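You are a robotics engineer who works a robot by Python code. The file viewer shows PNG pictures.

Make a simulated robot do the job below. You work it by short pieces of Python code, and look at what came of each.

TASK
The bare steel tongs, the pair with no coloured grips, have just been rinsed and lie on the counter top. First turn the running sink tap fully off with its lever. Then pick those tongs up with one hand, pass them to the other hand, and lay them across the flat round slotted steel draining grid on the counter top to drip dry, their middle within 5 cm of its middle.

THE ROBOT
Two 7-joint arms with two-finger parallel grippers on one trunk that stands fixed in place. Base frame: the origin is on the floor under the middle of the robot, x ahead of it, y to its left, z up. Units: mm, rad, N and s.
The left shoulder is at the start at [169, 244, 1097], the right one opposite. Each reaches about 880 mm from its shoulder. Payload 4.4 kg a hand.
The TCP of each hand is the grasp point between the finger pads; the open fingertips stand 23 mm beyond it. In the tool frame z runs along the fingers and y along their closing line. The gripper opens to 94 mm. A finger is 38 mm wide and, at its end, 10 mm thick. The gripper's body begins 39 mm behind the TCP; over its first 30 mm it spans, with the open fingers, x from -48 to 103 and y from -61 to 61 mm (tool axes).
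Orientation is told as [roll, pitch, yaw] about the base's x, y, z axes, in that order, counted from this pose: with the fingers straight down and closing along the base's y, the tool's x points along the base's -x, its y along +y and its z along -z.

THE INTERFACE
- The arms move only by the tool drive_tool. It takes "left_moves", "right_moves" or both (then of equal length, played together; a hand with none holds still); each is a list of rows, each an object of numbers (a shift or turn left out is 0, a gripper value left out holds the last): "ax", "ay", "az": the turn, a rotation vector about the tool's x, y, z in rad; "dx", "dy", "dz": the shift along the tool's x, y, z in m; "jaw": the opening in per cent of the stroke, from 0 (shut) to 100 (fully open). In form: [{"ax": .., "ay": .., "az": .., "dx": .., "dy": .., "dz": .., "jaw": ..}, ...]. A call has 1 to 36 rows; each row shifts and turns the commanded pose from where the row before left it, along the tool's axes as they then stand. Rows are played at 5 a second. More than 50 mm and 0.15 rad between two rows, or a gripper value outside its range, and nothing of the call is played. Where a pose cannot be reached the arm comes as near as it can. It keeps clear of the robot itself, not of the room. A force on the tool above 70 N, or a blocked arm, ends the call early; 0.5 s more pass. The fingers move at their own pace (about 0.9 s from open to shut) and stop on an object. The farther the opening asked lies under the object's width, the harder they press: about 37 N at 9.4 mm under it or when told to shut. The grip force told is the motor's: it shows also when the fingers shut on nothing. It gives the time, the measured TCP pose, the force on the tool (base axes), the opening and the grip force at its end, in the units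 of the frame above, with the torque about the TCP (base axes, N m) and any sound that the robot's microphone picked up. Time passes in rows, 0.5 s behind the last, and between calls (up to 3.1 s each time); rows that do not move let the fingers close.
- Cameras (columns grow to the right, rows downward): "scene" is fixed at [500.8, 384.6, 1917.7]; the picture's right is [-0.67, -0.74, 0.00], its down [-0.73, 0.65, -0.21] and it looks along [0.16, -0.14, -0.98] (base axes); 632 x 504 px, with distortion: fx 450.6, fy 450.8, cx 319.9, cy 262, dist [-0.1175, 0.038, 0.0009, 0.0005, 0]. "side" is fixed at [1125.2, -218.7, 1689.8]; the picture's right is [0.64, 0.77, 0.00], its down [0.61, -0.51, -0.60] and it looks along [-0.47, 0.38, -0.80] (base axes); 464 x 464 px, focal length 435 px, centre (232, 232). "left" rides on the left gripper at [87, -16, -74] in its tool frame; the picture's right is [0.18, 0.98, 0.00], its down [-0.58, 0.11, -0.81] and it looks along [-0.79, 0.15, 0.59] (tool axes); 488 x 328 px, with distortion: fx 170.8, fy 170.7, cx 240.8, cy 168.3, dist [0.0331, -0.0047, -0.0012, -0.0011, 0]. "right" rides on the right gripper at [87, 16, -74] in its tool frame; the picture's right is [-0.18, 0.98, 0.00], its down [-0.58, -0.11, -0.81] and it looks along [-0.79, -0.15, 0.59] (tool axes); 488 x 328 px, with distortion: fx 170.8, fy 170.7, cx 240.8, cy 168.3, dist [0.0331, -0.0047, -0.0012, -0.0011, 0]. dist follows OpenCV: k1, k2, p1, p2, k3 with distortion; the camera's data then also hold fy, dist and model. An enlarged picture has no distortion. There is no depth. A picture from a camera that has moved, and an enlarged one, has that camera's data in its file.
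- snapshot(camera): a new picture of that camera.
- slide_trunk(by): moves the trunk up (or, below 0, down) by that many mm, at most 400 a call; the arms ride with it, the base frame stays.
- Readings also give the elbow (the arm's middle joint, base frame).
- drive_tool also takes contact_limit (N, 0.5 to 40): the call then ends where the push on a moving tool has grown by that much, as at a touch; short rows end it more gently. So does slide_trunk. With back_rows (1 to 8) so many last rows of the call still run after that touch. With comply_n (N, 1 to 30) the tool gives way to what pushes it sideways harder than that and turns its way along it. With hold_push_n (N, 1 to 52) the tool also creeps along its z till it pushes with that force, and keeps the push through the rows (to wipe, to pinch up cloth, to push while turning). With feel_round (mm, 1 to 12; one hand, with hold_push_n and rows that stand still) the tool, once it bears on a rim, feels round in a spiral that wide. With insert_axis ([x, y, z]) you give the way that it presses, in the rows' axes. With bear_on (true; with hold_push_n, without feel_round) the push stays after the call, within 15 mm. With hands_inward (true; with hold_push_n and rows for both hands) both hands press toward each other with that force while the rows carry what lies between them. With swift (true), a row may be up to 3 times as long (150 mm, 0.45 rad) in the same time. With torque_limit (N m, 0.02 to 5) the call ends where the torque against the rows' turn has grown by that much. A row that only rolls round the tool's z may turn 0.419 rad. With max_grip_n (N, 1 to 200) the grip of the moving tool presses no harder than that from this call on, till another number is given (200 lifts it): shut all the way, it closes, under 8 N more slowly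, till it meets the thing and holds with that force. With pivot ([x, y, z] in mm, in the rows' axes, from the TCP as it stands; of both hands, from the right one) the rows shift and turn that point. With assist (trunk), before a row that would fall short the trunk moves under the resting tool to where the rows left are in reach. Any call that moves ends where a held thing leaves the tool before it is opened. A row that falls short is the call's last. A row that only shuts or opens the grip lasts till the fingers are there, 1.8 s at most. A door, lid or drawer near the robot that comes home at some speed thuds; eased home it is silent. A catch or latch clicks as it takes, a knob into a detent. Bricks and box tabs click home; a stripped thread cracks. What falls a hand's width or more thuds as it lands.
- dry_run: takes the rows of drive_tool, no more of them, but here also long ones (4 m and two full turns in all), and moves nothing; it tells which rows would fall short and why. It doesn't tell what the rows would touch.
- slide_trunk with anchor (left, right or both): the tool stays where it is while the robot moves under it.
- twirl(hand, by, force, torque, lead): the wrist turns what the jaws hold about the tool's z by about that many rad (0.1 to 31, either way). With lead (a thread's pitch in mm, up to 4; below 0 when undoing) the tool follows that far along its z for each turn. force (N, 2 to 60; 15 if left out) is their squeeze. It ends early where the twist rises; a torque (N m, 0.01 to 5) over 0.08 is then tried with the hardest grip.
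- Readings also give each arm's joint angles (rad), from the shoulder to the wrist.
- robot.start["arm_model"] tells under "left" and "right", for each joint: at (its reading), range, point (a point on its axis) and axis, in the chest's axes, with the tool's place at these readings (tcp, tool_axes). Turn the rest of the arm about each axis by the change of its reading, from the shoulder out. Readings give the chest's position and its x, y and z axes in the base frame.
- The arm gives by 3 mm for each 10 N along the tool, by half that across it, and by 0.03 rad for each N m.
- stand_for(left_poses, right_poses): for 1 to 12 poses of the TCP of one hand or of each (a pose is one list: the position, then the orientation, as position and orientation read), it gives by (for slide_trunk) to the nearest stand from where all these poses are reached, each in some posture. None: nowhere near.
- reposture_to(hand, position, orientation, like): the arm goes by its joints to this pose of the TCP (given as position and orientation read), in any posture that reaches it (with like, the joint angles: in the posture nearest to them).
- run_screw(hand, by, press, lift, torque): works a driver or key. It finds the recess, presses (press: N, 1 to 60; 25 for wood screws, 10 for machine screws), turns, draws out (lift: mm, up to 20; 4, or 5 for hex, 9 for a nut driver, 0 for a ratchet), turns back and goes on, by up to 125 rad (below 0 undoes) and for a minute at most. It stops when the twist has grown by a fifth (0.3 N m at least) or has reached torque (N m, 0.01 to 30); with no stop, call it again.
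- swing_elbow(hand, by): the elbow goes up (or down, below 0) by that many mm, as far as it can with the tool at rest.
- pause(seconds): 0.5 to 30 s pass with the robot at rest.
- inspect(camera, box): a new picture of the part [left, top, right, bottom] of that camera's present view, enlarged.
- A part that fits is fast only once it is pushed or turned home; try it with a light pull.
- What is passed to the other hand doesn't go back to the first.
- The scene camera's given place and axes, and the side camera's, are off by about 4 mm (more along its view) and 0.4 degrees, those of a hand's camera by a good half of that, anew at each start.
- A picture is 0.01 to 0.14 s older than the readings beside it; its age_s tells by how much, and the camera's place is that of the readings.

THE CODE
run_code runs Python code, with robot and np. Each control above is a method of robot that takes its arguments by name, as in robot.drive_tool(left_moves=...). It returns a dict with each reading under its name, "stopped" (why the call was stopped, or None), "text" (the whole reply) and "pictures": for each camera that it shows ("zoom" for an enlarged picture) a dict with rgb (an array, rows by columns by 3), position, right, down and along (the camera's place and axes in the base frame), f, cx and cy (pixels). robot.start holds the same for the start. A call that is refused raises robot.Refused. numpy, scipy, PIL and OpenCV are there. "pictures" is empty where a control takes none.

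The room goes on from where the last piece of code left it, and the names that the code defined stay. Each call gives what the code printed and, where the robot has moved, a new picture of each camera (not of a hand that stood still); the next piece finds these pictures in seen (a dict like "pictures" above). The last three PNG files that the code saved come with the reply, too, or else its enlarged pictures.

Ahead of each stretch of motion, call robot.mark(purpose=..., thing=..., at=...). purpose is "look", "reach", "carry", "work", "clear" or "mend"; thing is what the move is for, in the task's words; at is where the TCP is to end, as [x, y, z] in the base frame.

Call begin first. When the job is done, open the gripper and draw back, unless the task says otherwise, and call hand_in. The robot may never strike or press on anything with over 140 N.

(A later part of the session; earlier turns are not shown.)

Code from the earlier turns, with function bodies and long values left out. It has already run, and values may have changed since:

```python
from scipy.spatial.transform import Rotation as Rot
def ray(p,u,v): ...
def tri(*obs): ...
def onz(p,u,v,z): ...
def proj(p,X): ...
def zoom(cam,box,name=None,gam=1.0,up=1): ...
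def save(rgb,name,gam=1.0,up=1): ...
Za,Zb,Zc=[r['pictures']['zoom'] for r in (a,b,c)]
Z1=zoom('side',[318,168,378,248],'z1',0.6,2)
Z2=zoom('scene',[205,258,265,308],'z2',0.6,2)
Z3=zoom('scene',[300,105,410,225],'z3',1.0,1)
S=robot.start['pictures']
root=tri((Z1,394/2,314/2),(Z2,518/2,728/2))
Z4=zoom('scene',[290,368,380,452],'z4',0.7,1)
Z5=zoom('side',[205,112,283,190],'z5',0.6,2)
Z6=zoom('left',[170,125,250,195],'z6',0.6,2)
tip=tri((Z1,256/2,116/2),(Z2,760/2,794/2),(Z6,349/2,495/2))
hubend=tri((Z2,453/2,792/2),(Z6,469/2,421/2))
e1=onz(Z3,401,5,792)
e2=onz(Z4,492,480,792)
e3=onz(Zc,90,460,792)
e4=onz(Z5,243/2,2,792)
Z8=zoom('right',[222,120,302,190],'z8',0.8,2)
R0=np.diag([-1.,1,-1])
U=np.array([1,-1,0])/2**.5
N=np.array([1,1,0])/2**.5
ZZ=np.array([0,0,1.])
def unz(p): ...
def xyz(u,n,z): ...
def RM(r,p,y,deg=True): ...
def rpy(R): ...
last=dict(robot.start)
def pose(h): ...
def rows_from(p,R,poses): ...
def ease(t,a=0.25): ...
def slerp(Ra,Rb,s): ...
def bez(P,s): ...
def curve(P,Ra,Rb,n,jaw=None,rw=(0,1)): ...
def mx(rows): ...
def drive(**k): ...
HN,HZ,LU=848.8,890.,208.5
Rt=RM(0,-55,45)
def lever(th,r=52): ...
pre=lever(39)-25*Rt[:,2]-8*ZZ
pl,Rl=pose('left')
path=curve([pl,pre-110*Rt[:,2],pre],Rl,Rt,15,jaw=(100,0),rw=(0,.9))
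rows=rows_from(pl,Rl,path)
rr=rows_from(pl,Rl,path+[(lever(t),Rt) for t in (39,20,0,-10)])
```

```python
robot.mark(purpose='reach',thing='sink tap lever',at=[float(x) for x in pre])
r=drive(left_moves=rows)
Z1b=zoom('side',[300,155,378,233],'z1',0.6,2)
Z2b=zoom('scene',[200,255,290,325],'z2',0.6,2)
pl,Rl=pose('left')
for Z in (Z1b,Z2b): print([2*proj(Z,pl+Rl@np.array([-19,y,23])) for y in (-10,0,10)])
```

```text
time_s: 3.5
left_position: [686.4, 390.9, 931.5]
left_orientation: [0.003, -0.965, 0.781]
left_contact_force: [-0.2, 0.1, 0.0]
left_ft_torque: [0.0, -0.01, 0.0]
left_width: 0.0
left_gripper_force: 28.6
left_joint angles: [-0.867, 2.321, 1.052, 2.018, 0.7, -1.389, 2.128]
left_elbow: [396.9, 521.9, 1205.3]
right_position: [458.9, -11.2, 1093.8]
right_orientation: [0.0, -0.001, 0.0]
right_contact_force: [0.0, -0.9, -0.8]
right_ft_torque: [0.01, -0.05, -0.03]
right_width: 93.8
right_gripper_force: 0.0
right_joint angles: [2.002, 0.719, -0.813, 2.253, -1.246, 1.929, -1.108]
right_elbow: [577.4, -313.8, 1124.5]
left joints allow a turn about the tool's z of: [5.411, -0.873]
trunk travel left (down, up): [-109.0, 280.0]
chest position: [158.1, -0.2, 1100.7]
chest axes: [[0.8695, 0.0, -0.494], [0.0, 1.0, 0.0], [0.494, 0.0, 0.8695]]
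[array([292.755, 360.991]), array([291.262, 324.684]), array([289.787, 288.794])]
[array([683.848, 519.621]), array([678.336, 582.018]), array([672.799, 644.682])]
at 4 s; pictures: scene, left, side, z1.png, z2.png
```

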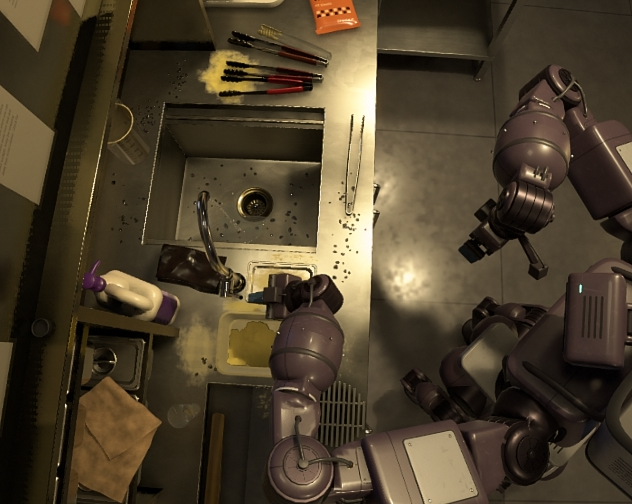

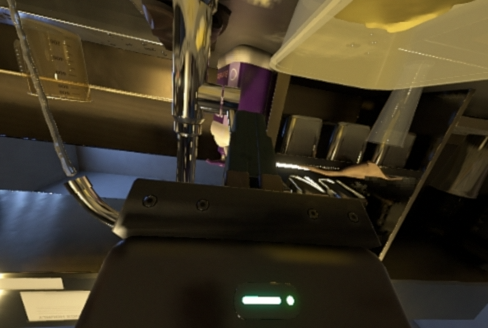

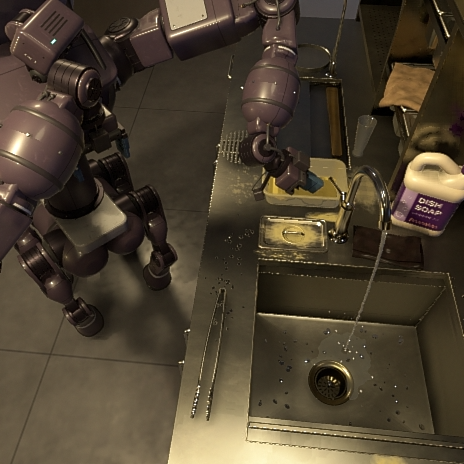

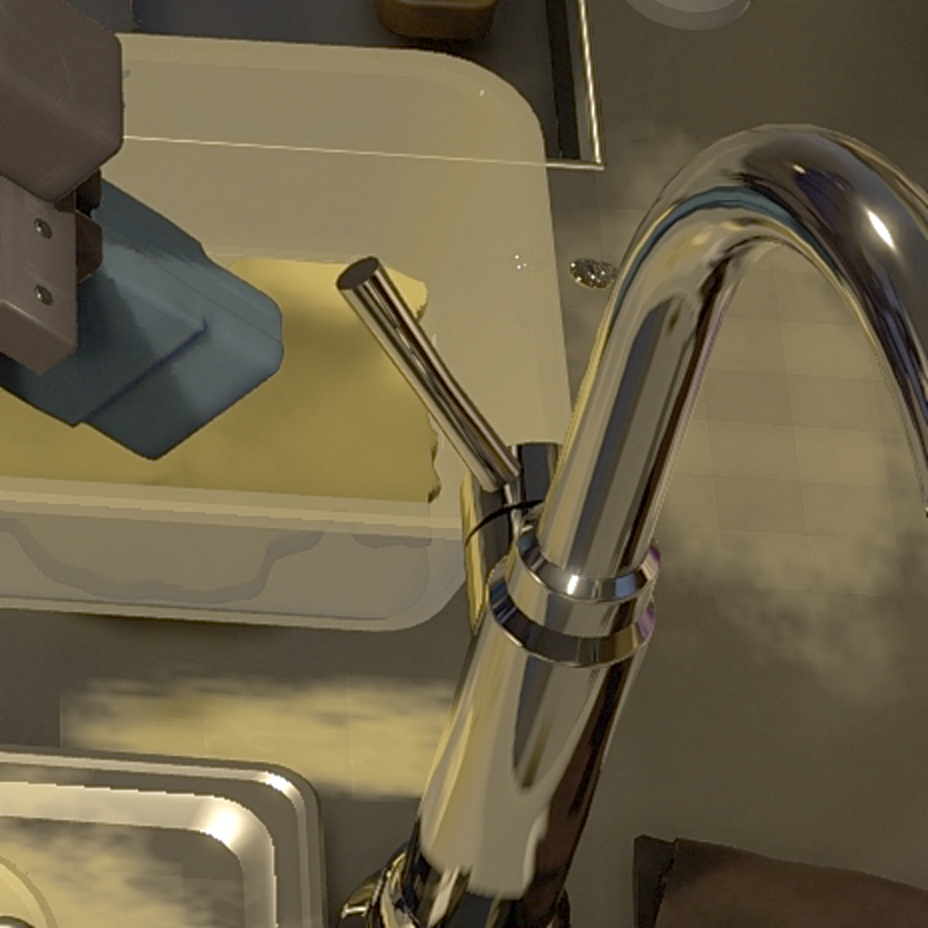

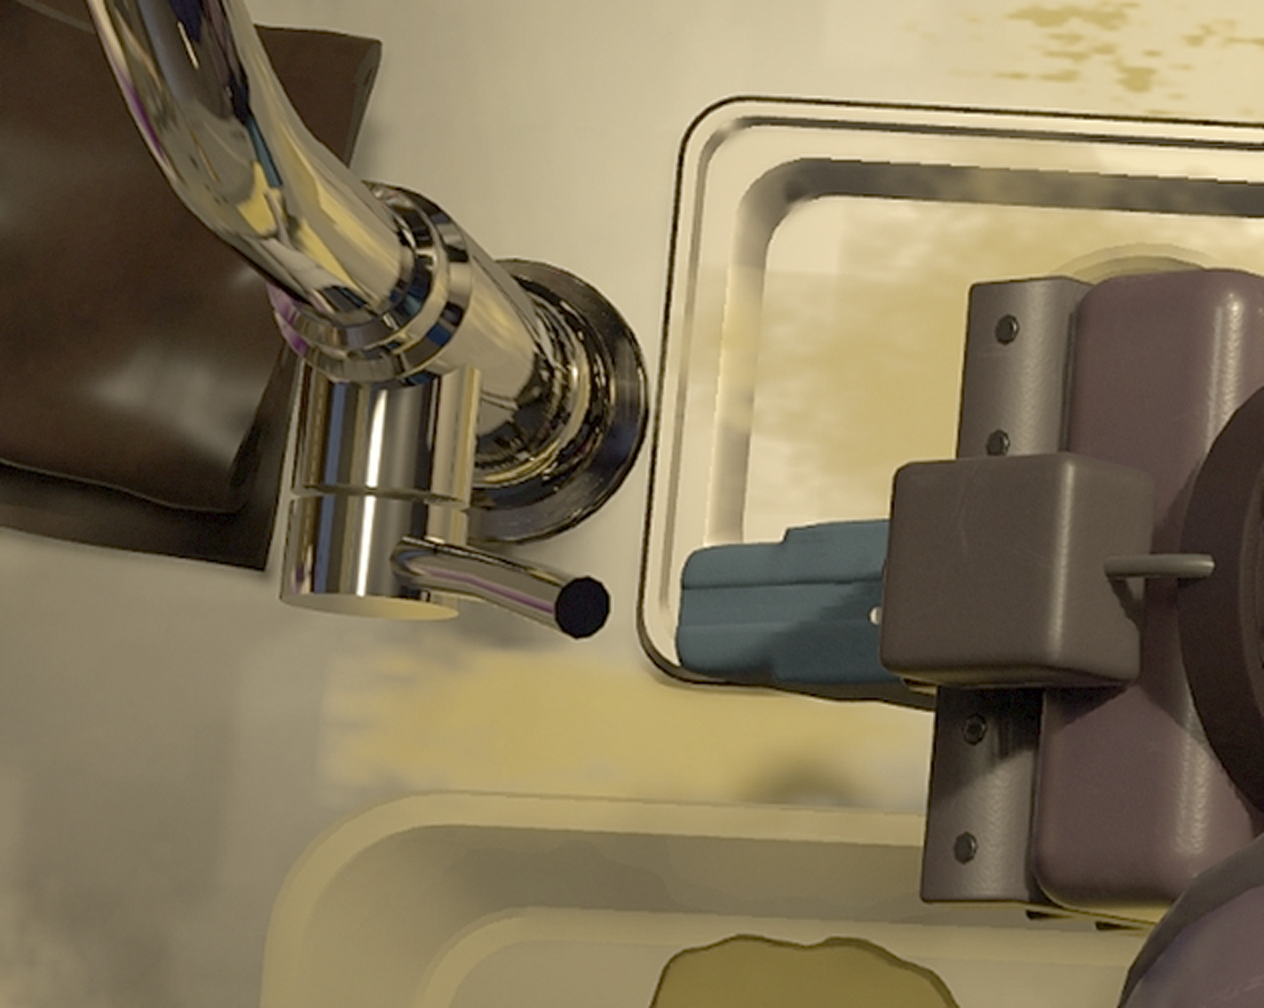

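```python
e=tri((Z1b,284/2,324/2),(Z2b,679/2,612/2));t=pl+Rl@np.array([-19,0,23])
print(e,unz(e[0]),unz(t),unz(e[0]-t))
Z6b=zoom('left',[170,70,290,180],'z6',0.6,2)
print([2*proj(Z6b,pl+Rl@np.array([19,y,23])) for y in (-10,0,10)])
```

```text
(array([704.299, 414.808, 929.651]), [0.4, 0.4]) [204.701 791.328 929.651] [209.012 791.492 934.022] [-4.311 -0.164 -4.371]
[array([500.985, 224.298]), array([591.313, 239.112]), array([679.292, 253.541])]
at 4 s; pictures: z6.png
```

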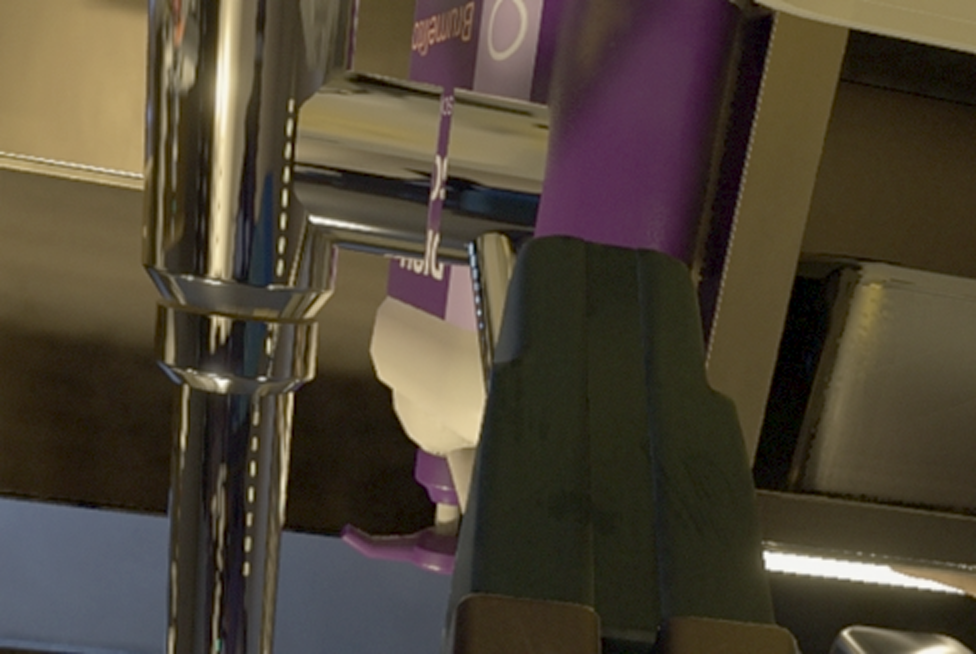

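```python
HN,HZ,LU=848.8,893.,212.3
pl,Rl=pose('left')
a0=lever(46)
path=[(pl+(a0-pl)*i/4,Rt) for i in range(1,5)]+[(lever(t),Rt) for t in (41,36,31,26,21,16,12,8,5,2,-0.5,-3,-5,-7,-9,-11)]
rows=rows_from(pl,Rl,path);print(mx(rows))
robot.mark(purpose='work',thing='sink tap lever',at=[float(x) for x in lever(0)])
r=drive(left_moves=rows,contact_limit=14)
Z1b=zoom('side',[310,150,420,270],'z1',0.6,2)
Z2b=zoom('scene',[200,255,290,325],'z2',0.6,2)
pl,Rl=pose('left');print(unz(pl+Rl@np.array([-19,0,23])))
```

```text
(np.float64(0.004679605955337891), np.float64(0.005690583093486315))
time_s: 7.8
left_position: [724.7, 426.2, 941.6]
left_orientation: [0.002, -0.948, 0.781]
left_contact_force: [-1.0, -2.7, 0.6]
left_ft_torque: [0.01, -0.02, 0.01]
left_width: 0.0
left_gripper_force: 28.7
left_joint angles: [-0.852, 2.316, 1.04, 1.864, 0.744, -1.262, 2.012]
left_elbow: [395.2, 522.4, 1207.4]
right_position: [458.8, -11.4, 1093.5]
right_orientation: [0.0, -0.001, 0.0]
right_contact_force: [0.9, 0.9, 0.3]
right_ft_torque: [-0.03, -0.03, -0.02]
right_width: 93.8
right_gripper_force: 0.1
right_joint angles: [2.0, 0.719, -0.813, 2.253, -1.248, 1.927, -1.108]
right_elbow: [577.4, -313.8, 1124.5]
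left joints allow a turn about the tool's z of: [5.236, -1.047]
trunk travel left (down, up): [-109.0, 279.0]
chest position: [157.8, -0.3, 1100.7]
chest axes: [[0.8696, 0.0001, -0.4938], [0.0, 1.0, 0.0001], [0.4938, -0.0001, 0.8696]]
stopped in row 19 (left hand): the force on the tool changed by as much as was asked; the commanded pose now lies on the row's line, as far along as the tool got
[211.156 843.574 943.617]
at 8 s; pictures: scene, left, side, z1.png, z2.png
```

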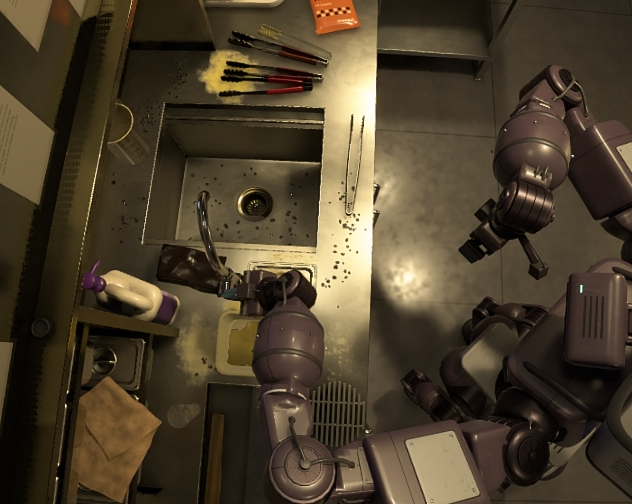

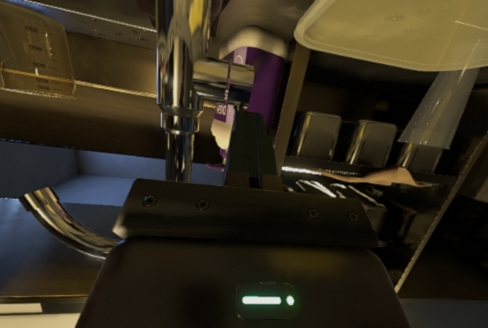

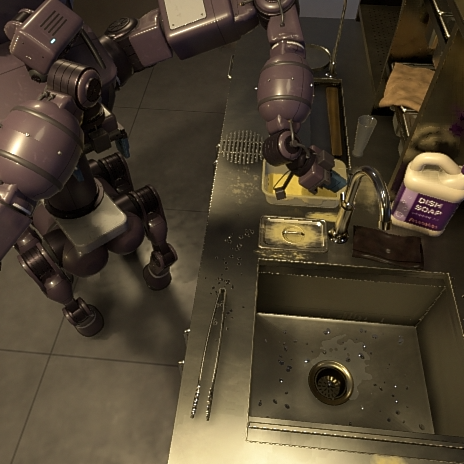

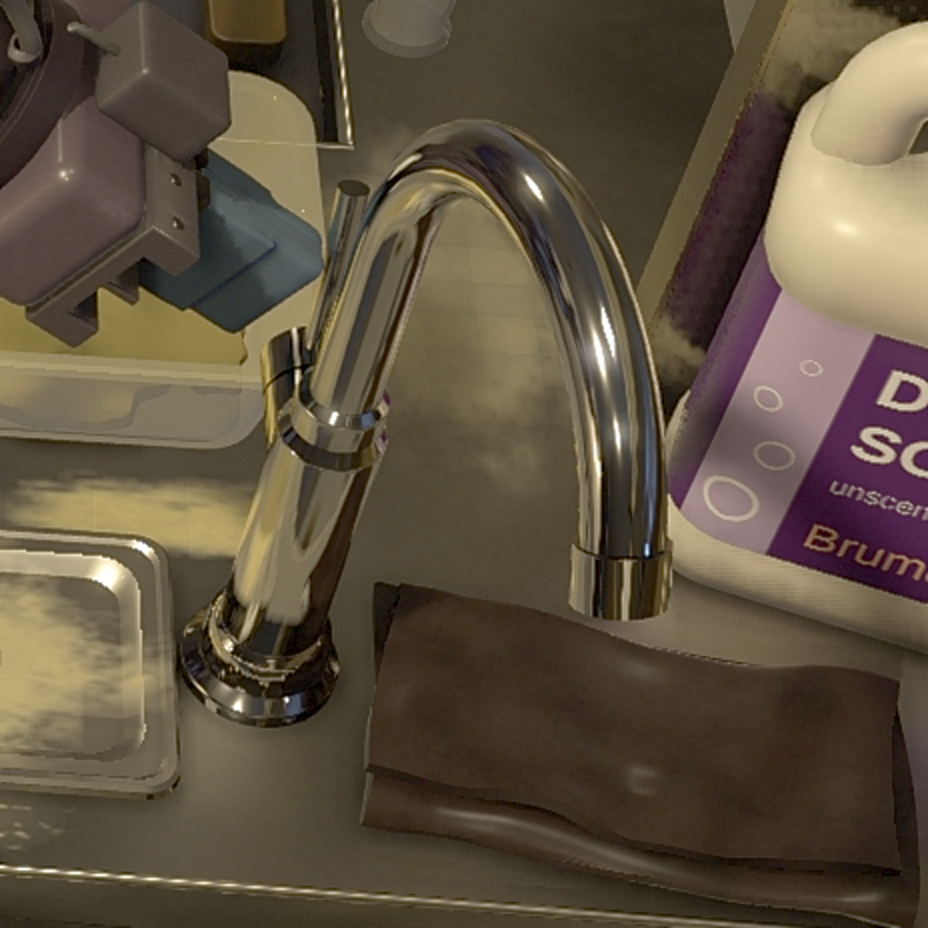

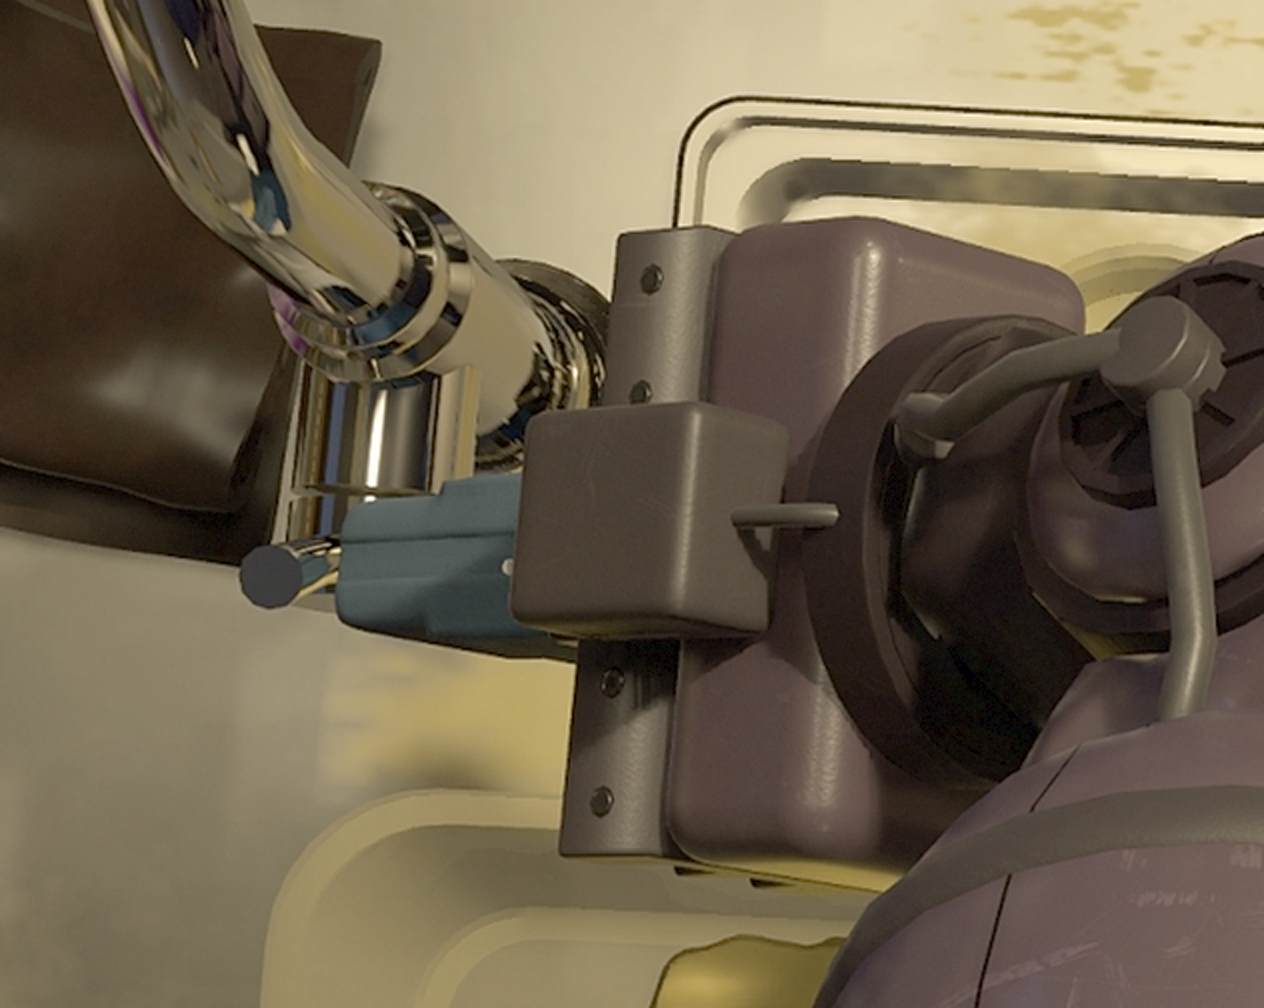

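```python
print('lever tip',unz(tri((Z1b,353/2,188/2),(Z2b,271/2,576/2))[0]))
print('hinge',tri((Zc,240,27),(Z3,289,456),(Z8,760/2,166/2)), tri((Z3,289,456),(Z8,760/2,166/2)))
print('drop',tri((Zc,304,84),(Z3,210,412),(Z8,789/2,247/2)),tri((Z3,210,412),(Z8,789/2,247/2)))
T1=zoom('scene',[325,160,385,222],'t1',1,2)
T2=zoom('scene',[325,108,385,170],'t2',1,2)
T3=zoom('right',[225,128,295,186],'t3',0.7,2)
```

```text
lever tip [203.133 848.991 960.518]
hinge (array([724.204,  82.229, 814.766]), [1.3, 3.4, 3.8]) (array([723.464,  81.685, 815.34 ]), [3.5, 3.5])
drop (array([782.941,  95.795, 796.138]), [0.9, 2.4, 2.1]) (array([781.556,  95.658, 797.79 ]), [2.1, 2.1])
at 8 s; pictures: t1.png, t2.png, t3.png
```

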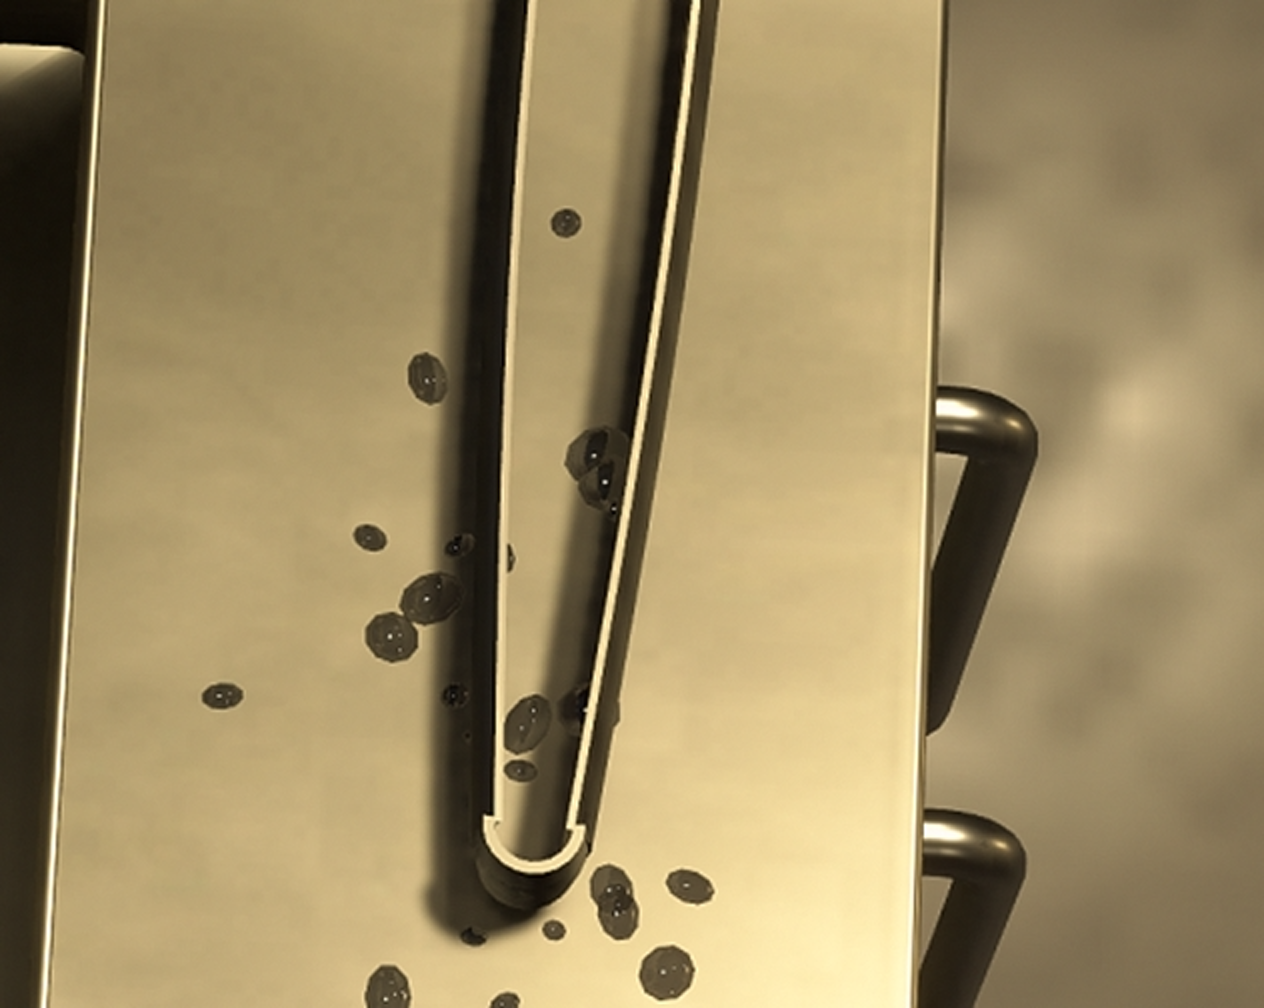

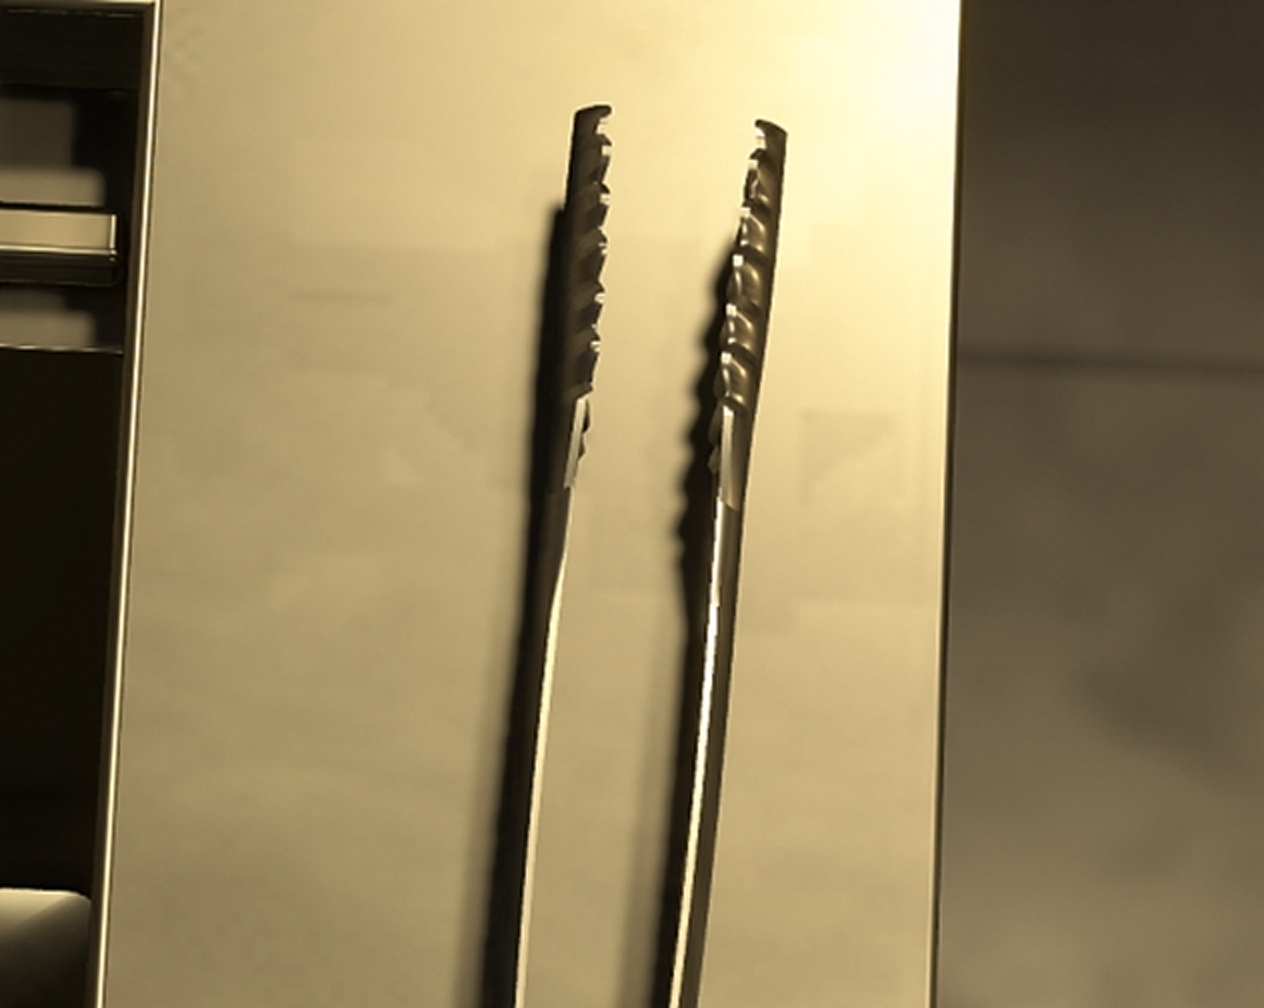

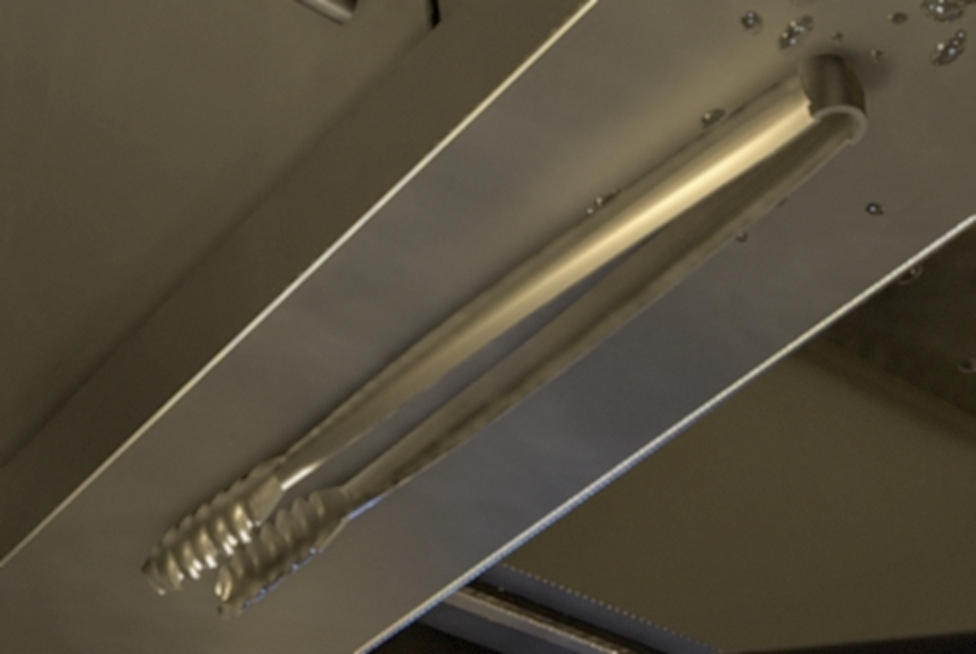

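```python
H=onz(T1,533/2,872/2,811);Tm=(onz(T2,595/2,106/2,810)+onz(T2,772/2,122/2,810))/2
ax=(Tm-H);ax[2]=0;Lt=np.linalg.norm(ax);ax/=Lt;lat=np.cross(ZZ,ax)
print(H,Tm,Lt,np.degrees(np.arctan2(ax[1],ax[0])))
def sl(p): return np.array([(p-H)@ax,(p-H)@lat,p[2]])
for Z,a_,b_,v in [(T1,500,574,810),(T1,502,612,600),(T1,506,646,400),(T1,516,673,200),(T1,531,694,5),(T2,536,701,800)]:
    print(sl(onz(Z,a_/2,v/2,813)),sl(onz(Z,b_/2,v/2,813)))
def onplane(p,u,v,P,n):
    o,d=ray(p,u,v);return o+d*((P-o)@n)/(d@n)
for u,v in [(800,70),(810,120),(650,178),(660,232),(500,282),(510,330),(400,358),(410,400),(300,442),(310,472),(220,495),(240,550)]:
    print((u,v),sl(onplane(T3,u/2,v/2,H-13*lat,lat)))
yawT=np.degrees(np.arctan2(ax[1],ax[0]))
Rg=RM(0,0,yawT);G=H+158*ax+4*U;G[2]=796+23+3
pr,Rr=pose('right');pl,Rl=pose('left')
for hp,yw in [((520,150,1000),0),((520,120,1000),-20),((540,140,1000),15),((500,150,980),-35)]:
    hp=np.array(hp,float);RhR=RM(90,0,yw);RhL=RM(-90,0,yw)
    hl=hp+RhR@np.array([52,0,22])
    PR=[(G+100*ZZ,Rg),(G,Rg),(G+100*ZZ,Rg),(hp,RhR),(hp,RhR),(hp-100*RhR[:,2],RhR),(hp-100*RhR[:,2],RhR),(hp-100*RhR[:,2],RhR)]
    PL=[(pl-120*Rl[:,2],Rl),(pl-120*Rl[:,2],Rl),(hl-150*RhL[:,2],RhL),(hl-100*RhL[:,2],RhL),(hl,RhL),(hl,RhL),(np.array([370,480,930.]),RM(0,0,-72)),(np.array([370,480,830.]),RM(0,0,-72))]
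    print(hp,yw,robot.dry_run(left_moves=rows_from(pl,Rl,PL),right_moves=rows_from(pr,Rr,PR))['text'])
```

```text
[721.87   84.188 811.   ] [ 914.146 -129.66   810.   ] 287.5777623743561 -48.04039622393548
[  9.137   6.275 813.   ] [ 10.379  -5.519 813.   ]
[ 44.555   9.231 813.   ] [ 46.413  -8.414 813.   ]
[ 78.75   11.744 813.   ] [ 81.129 -10.852 813.   ]
[113.471  13.314 813.   ] [116.156 -12.183 813.   ]
[147.833  14.005 813.   ] [150.638 -12.628 813.   ]
[157.004  13.697 813.   ] [159.901 -13.815 813.   ]
(800, 70) [  6.768 -13.    809.047]
(810, 120) [  7.211 -13.    826.146]
(650, 178) [ 56.701 -13.    807.036]
(660, 232) [ 56.271 -13.    826.594]
(500, 282) [113.98  -13.    803.323]
(510, 330) [111.873 -13.    822.416]
(400, 358) [157.439 -13.    802.981]
(410, 400) [154.037 -13.    820.913]
(300, 442) [205.629 -13.    805.705]
(310, 472) [200.853 -13.    819.993]
(220, 495) [248.016 -13.    802.349]
(240, 550) [236.584 -13.    829.918]
[ 520.  150. 1000.] 0 every row is in reach
[ 520.  120. 1000.] -20 right hand would fall short: row 6, 7, 8 (row 6: joint 4 at its end (1 is at the shoulder); short by 7.0 mm and 0.0 rad; the last pose is in reach with the trunk moved by 50.0 mm; with assist the robot looks for a place from which the rows are in reach)
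[ 540.  140. 1000.] 15 left hand would fall short: row 5, 6 (row 5: joint 4 at its end (1 is at the shoulder); short by 31.0 mm and 0.0 rad; another posture of the arm reaches the last pose; with assist the robot looks for a place from which the rows are in reach)
[500. 150. 980.] -35 right hand would fall short: row 4, 5, 6, 7, 8 (row 4: joint 5 at its end (1 is at the shoulder); short by 80.0 mm and 0.314 rad; the last pose is in reach with the trunk moved by 50.0 mm; with assist the robot looks for a place from which the rows are in reach)
at 8 s; pictures: scene, side
```

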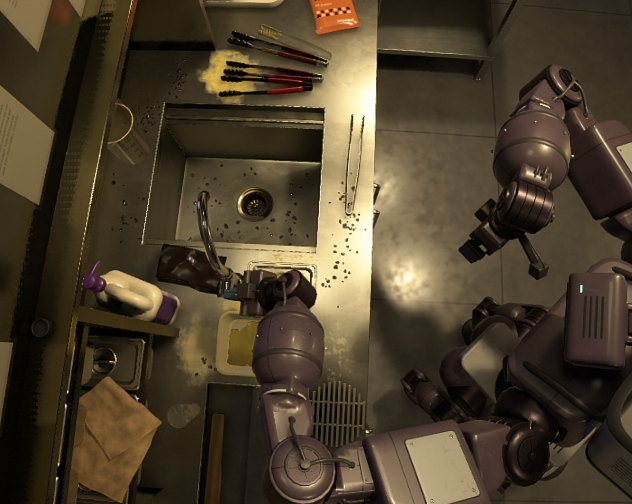

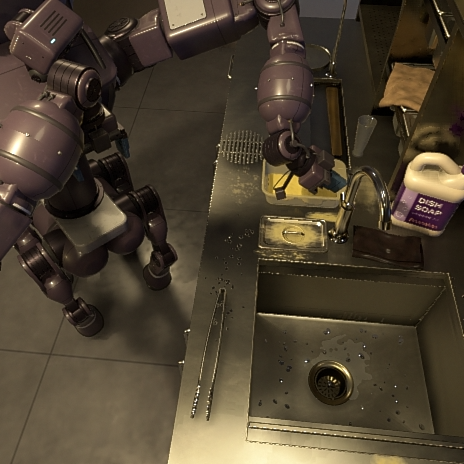

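```python
pl,Rl=pose('left');pr,Rr=pose('right')
hp=np.array([600,50,1000.]);RhR=RM(90,0,0);RhL=RM(-90,0,0)
hl=hp+RhR@np.array([52,0,24])
wl=np.array([590,340,1030.]);Rw=slerp(Rl,RhL,0.3)
pathL=curve([pl,pl-100*Rl[:,2],wl],Rl,Rw,10,jaw=(0,70),rw=(0.2,1))
pathL=[(p,R,(0 if i<3 else 70*(i-2)/7)) for i,(p,R,j) in enumerate(pathL)]
rowsL=rows_from(pl,Rl,pathL)
Gp=G+45*ZZ
pathR=curve([pr,Gp+170*ZZ,Gp],Rr,Rg,15,jaw=(100,70),rw=(0,.85))
rowsR=rows_from(pr,Rr,pathR);print(mx(rowsL),mx(rowsR),Gp)
t1=robot.dry_run(left_moves=rowsL+rows_from(wl,Rw,curve([wl,hl-150*RhL[:,2],hl],Rw,RhL,16,rw=(0,.8))))['text'];t2=robot.dry_run(right_moves=rowsR)['text'];print(t1,t2)
t1=robot.dry_run(left_moves=rowsL)['text']
if 'every row' in t1 and 'every row' in t2:
    robot.mark(purpose='clear',thing='sink tap lever',at=[float(x) for x in wl])
    robot.drive_tool(left_moves=rowsL)
    robot.mark(purpose='reach',thing='bare steel tongs',at=[float(x) for x in G])
    r=drive(right_moves=rowsR)
    A1=zoom('side',[130,270,280,430],'a1',0.7,2)
    A2=zoom('scene',[310,105,420,225],'a2',0.8,2)
    A3=zoom('right',[110,0,370,200],'a3',0.8,2)
```

```text
(np.float64(0.024581954574176414), np.float64(0.10948025470179236)) (np.float64(0.04190165104328547), np.float64(0.08768247310295735)) [830.338 -36.132 867.   ]
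every row is in reach every row is in reach
time_s: 13.7
left_position: [589.9, 338.9, 1029.7]
left_orientation: [-0.483, -0.568, 0.72]
left_contact_force: [0.8, -0.1, -0.2]
left_ft_torque: [0.03, 0.04, -0.01]
left_width: 65.7
left_gripper_force: 0.0
left_joint angles: [-0.609, 1.862, 1.18, 2.354, 1.134, -0.998, 1.737]
left_elbow: [251.5, 595.8, 1201.5]
right_position: [830.2, -36.8, 868.1]
right_orientation: [0.002, 0.004, -0.833]
right_contact_force: [0.3, 0.3, -0.6]
right_ft_torque: [0.02, 0.01, 0.0]
right_width: 66.1
right_gripper_force: 0.0
right_joint angles: [1.909, 0.597, -1.311, 1.03, -1.637, 1.473, -1.459]
right_elbow: [582.2, -276.1, 1061.4]
right joints allow a turn about the tool's z of: [4.363, -1.396]
trunk travel left (down, up): [-109.0, 279.0]
chest position: [157.6, -0.2, 1101.0]
chest axes: [[0.8701, 0.0, -0.4929], [0.0, 1.0, 0.0], [0.4929, 0.0, 0.8701]]
at 14 s; pictures: scene, right, left, side, a1.png, a2.png, a3.png
```

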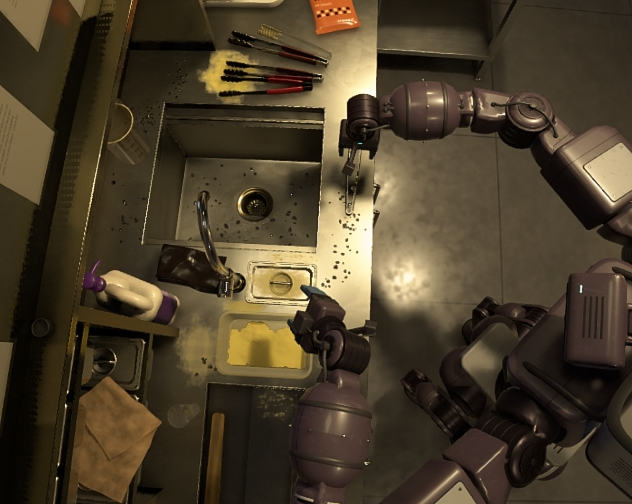

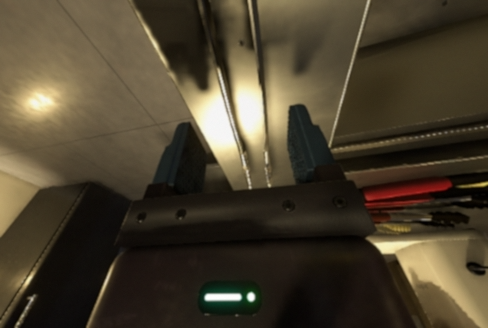

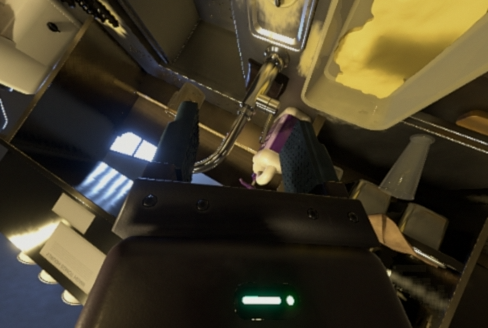

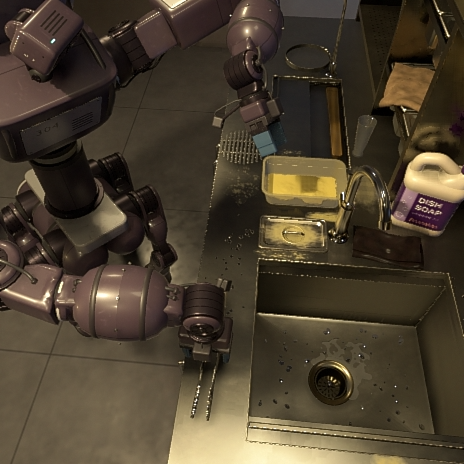

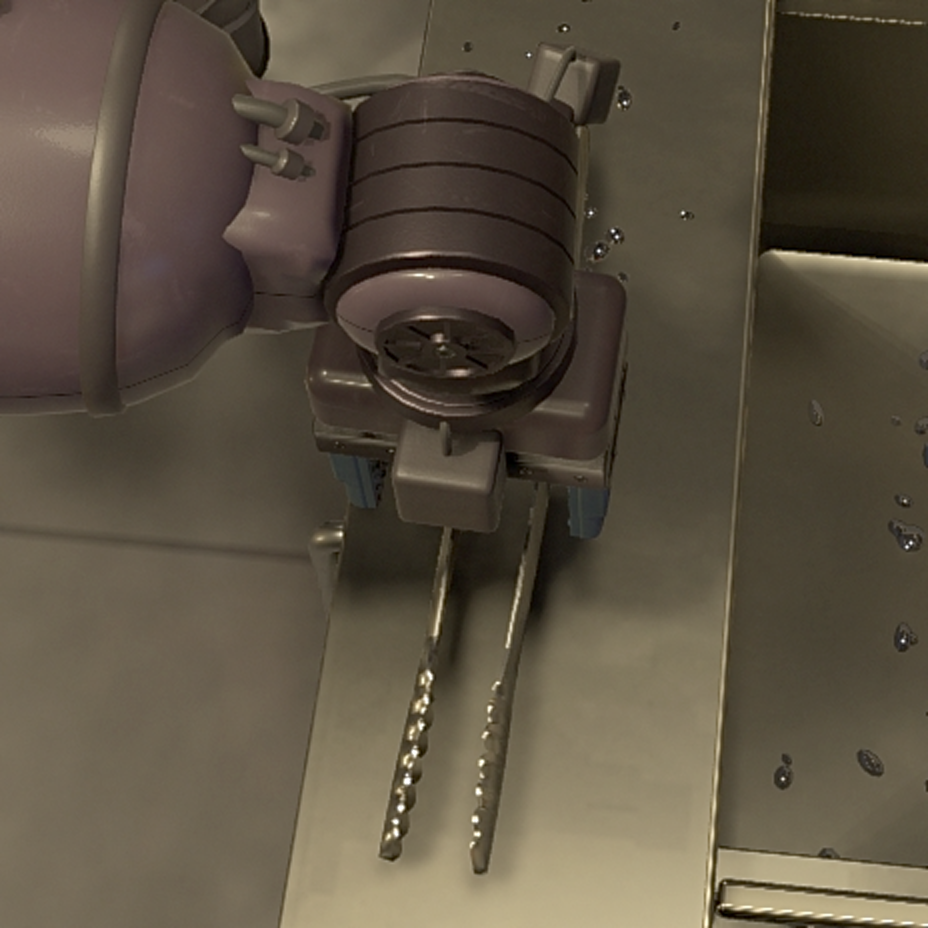

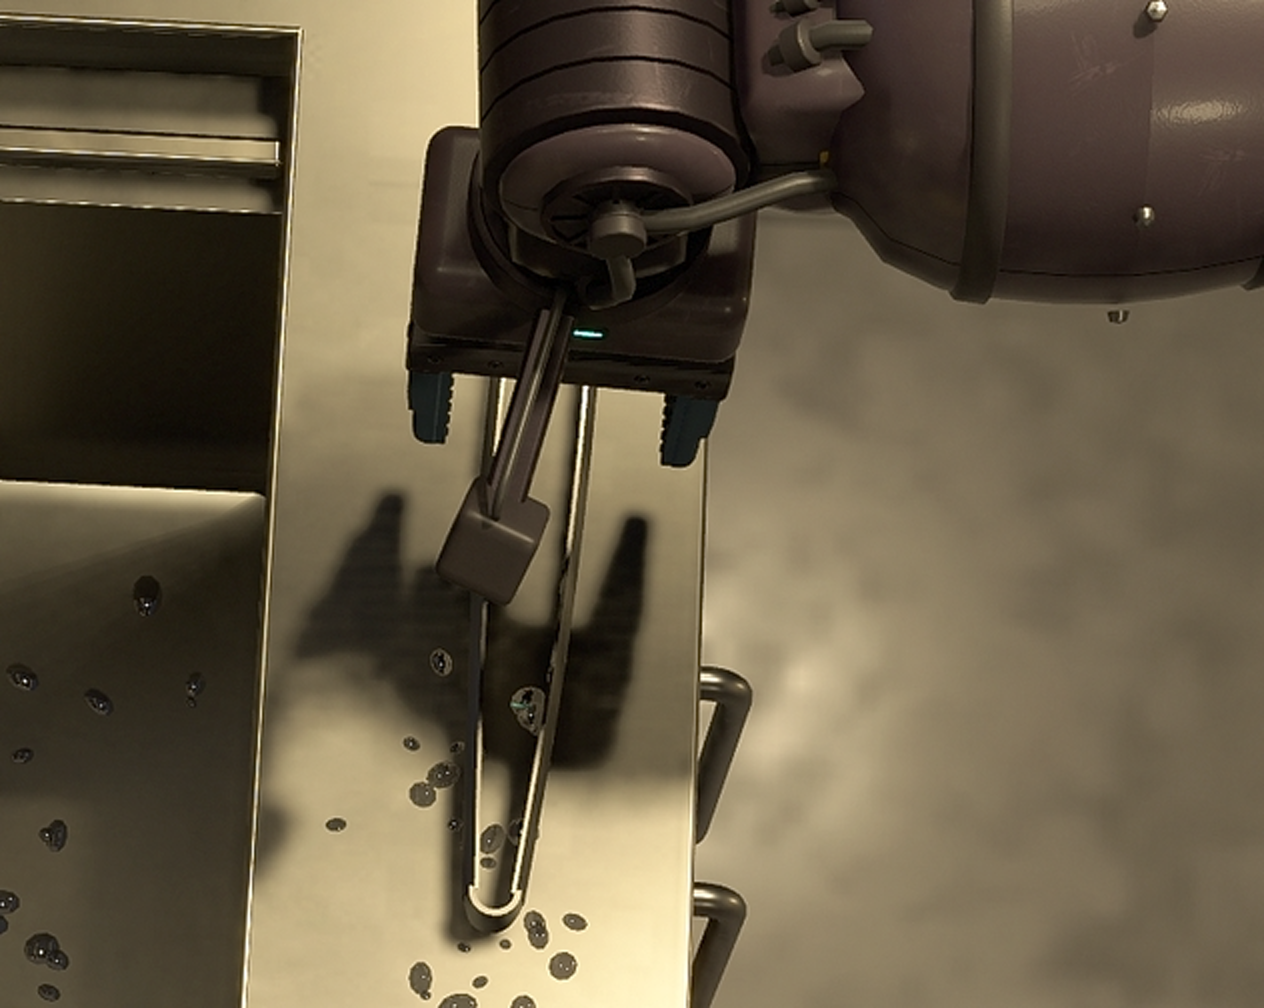

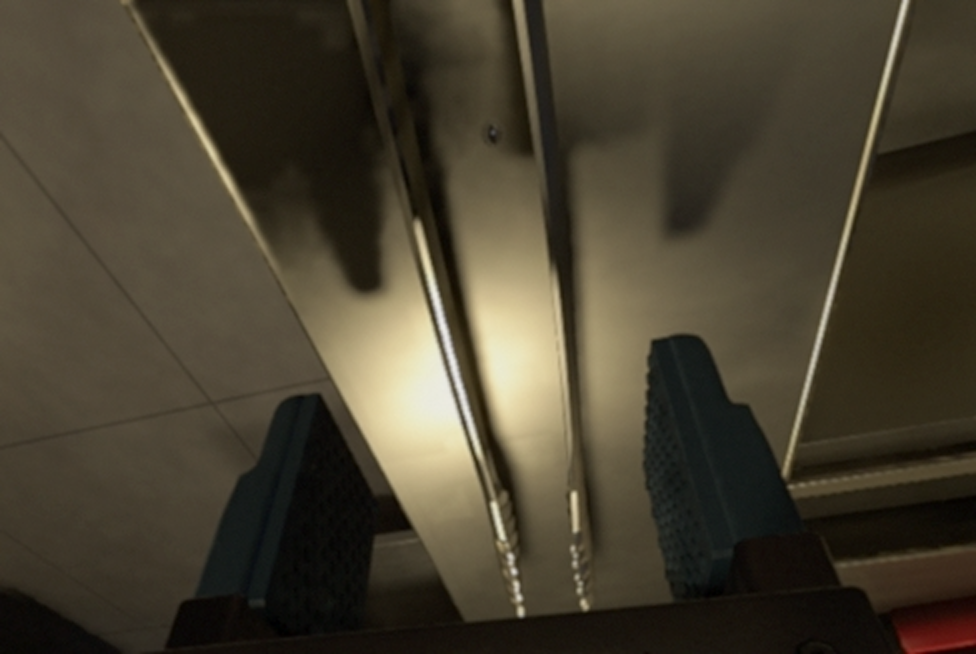

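```python
pr,Rr=pose('right')
def tl(p): return Rr.T@(p-pr)
for Z,x in ((A1,-19),(A2,19),(A3,19)): print([2*proj(Z,pr+Rr@np.array([x,y,23])) for y in (-33,33)])
# ray offsets of the fixed cameras at the fingertips
def off(Z,u,v,P):
    o,d=ray(Z,u/2,v/2);return P-(o+d*((P-o)@d))
oS=(off(A1,378,507,pr+Rr@np.array([-19,-33,23]))+off(A1,570,536,pr+Rr@np.array([-19,33,23])))/2
oC=(off(A2,660,464,pr+Rr@np.array([19,-33,23]))+off(A2,446,444,pr+Rr@np.array([19,33,23])))/2
print(oS,oC)
def sh(Z,o): Z=dict(Z);Z['position']=Z['position']+o;return Z
print('drop',tri((sh(Zc,oS),220,187),(sh(T1,oC),566/2,222/2)),tri((sh(Zc,oS),220,187),(sh(T1,oC),566/2,222/2),(A3,492/2,132/2)))
print([tl(onz(A3,u/2,v/2,818)) for u,v in [(418,222),(553,222),(455,370),(566,370),(353,5),(518,5)]])
print(tl(onz(sh(T1,oC),612/2,5/2,818)),tl(onz(sh(T1,oC),533/2,872/2,815)))
```

```text
[array([381.634, 499.881]), array([570.341, 526.423])]
[array([649.217, 455.769]), array([439.285, 436.142])]
[array([320.983, 388.177]), array([650.2  , 335.388])]
[-1.667  2.116  0.945] [3.62  0.419 0.876]
drop (array([806.72 ,   0.475, 799.344]), [0.3, 0.3]) (array([806.885,   0.115, 799.99 ]), [0.1, 0.8, 0.8])
[array([35.18 , -9.614, 50.222]), array([30.054, 17.556, 50.256]), array([ -1.283, -10.513,  50.074]), array([-6.558, 17.356, 50.109]), array([ 68.693, -10.47 ,  50.354]), array([63.854, 15.252, 50.386])]
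[12.782  4.184 50.16 ] [161.103   4.186  53.753]
at 14 s; pictures: none, as the robot has not moved
```

```python
G=pr+Rr@np.array([0,3.7,0]);G[2]=825
path=curve([pr,G+15*ZZ,G],Rr,Rg,6)
r=drive(right_moves=rows_from(pr,Rr,path),contact_limit=6)
if not r['stopped']:
    r=drive(right_moves=[{'jaw':0}],max_grip_n=30)
A1=zoom('side',[130,270,280,430],'a1',0.7,1)
A2=zoom('scene',[310,105,420,225],'a2',0.8,2)
A3=zoom('right',[110,0,370,200],'a3',0.7,2)
```

```text
time_s: 16.0
left_position: [590.1, 338.9, 1029.4]
left_orientation: [-0.482, -0.568, 0.72]
left_contact_force: [-0.5, 0.1, -1.4]
left_ft_torque: [-0.01, 0.02, 0.01]
left_width: 65.7
left_gripper_force: 0.0
left_joint angles: [-0.609, 1.864, 1.18, 2.354, 1.134, -0.998, 1.737]
left_elbow: [251.5, 595.8, 1201.5]
right_position: [832.5, -34.5, 824.1]
right_orientation: [0.003, 0.002, -0.843]
right_contact_force: [0.5, -1.3, -0.2]
right_ft_torque: [0.02, -0.03, -0.01]
right_width: 66.1
right_gripper_force: 0.1
right_joint angles: [1.864, 0.55, -1.33, 0.963, -1.662, 1.415, -1.48]
right_elbow: [578.4, -262.5, 1041.9]
right joints allow a turn about the tool's z of: [4.538, -1.396]
trunk travel left (down, up): [-109.0, 279.0]
chest position: [157.8, -0.2, 1101.0]
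chest axes: [[0.8699, 0.0, -0.4932], [0.0, 1.0, 0.0], [0.4932, 0.0, 0.8699]]
time_s: 17.7
left_position: [590.0, 338.9, 1029.4]
left_orientation: [-0.482, -0.568, 0.72]
left_contact_force: [-0.8, 0.4, 1.1]
left_mean force: [-0.07, 0.05, -0.26]
left_ft_torque: [-0.01, 0.02, 0.02]
left_width: 65.7
left_gripper_force: 0.0
left_joint angles: [-0.609, 1.864, 1.18, 2.354, 1.134, -0.998, 1.737]
left_elbow: [251.5, 595.8, 1201.5]
right_position: [832.5, -34.3, 823.7]
right_orientation: [-0.002, -0.004, -0.844]
right_contact_force: [-1.0, -0.7, 0.0]
right_mean force: [0.12, 0.07, -0.2]
right_ft_torque: [0.0, 0.01, 0.0]
right_width: 20.5
right_gripper_force: 27.7
right_joint angles: [1.864, 0.548, -1.333, 0.962, -1.665, 1.417, -1.478]
right_elbow: [577.3, -264.6, 1041.2]
right joints allow a turn about the tool's z of: [4.538, -1.396]
trunk travel left (down, up): [-109.0, 279.0]
chest position: [157.7, -0.2, 1101.0]
chest axes: [[0.8699, 0.0, -0.4932], [0.0, 1.0, 0.0], [0.4932, 0.0, 0.8699]]
at 18 s; pictures: scene, right, side, a1.png, a2.png, a3.png
```

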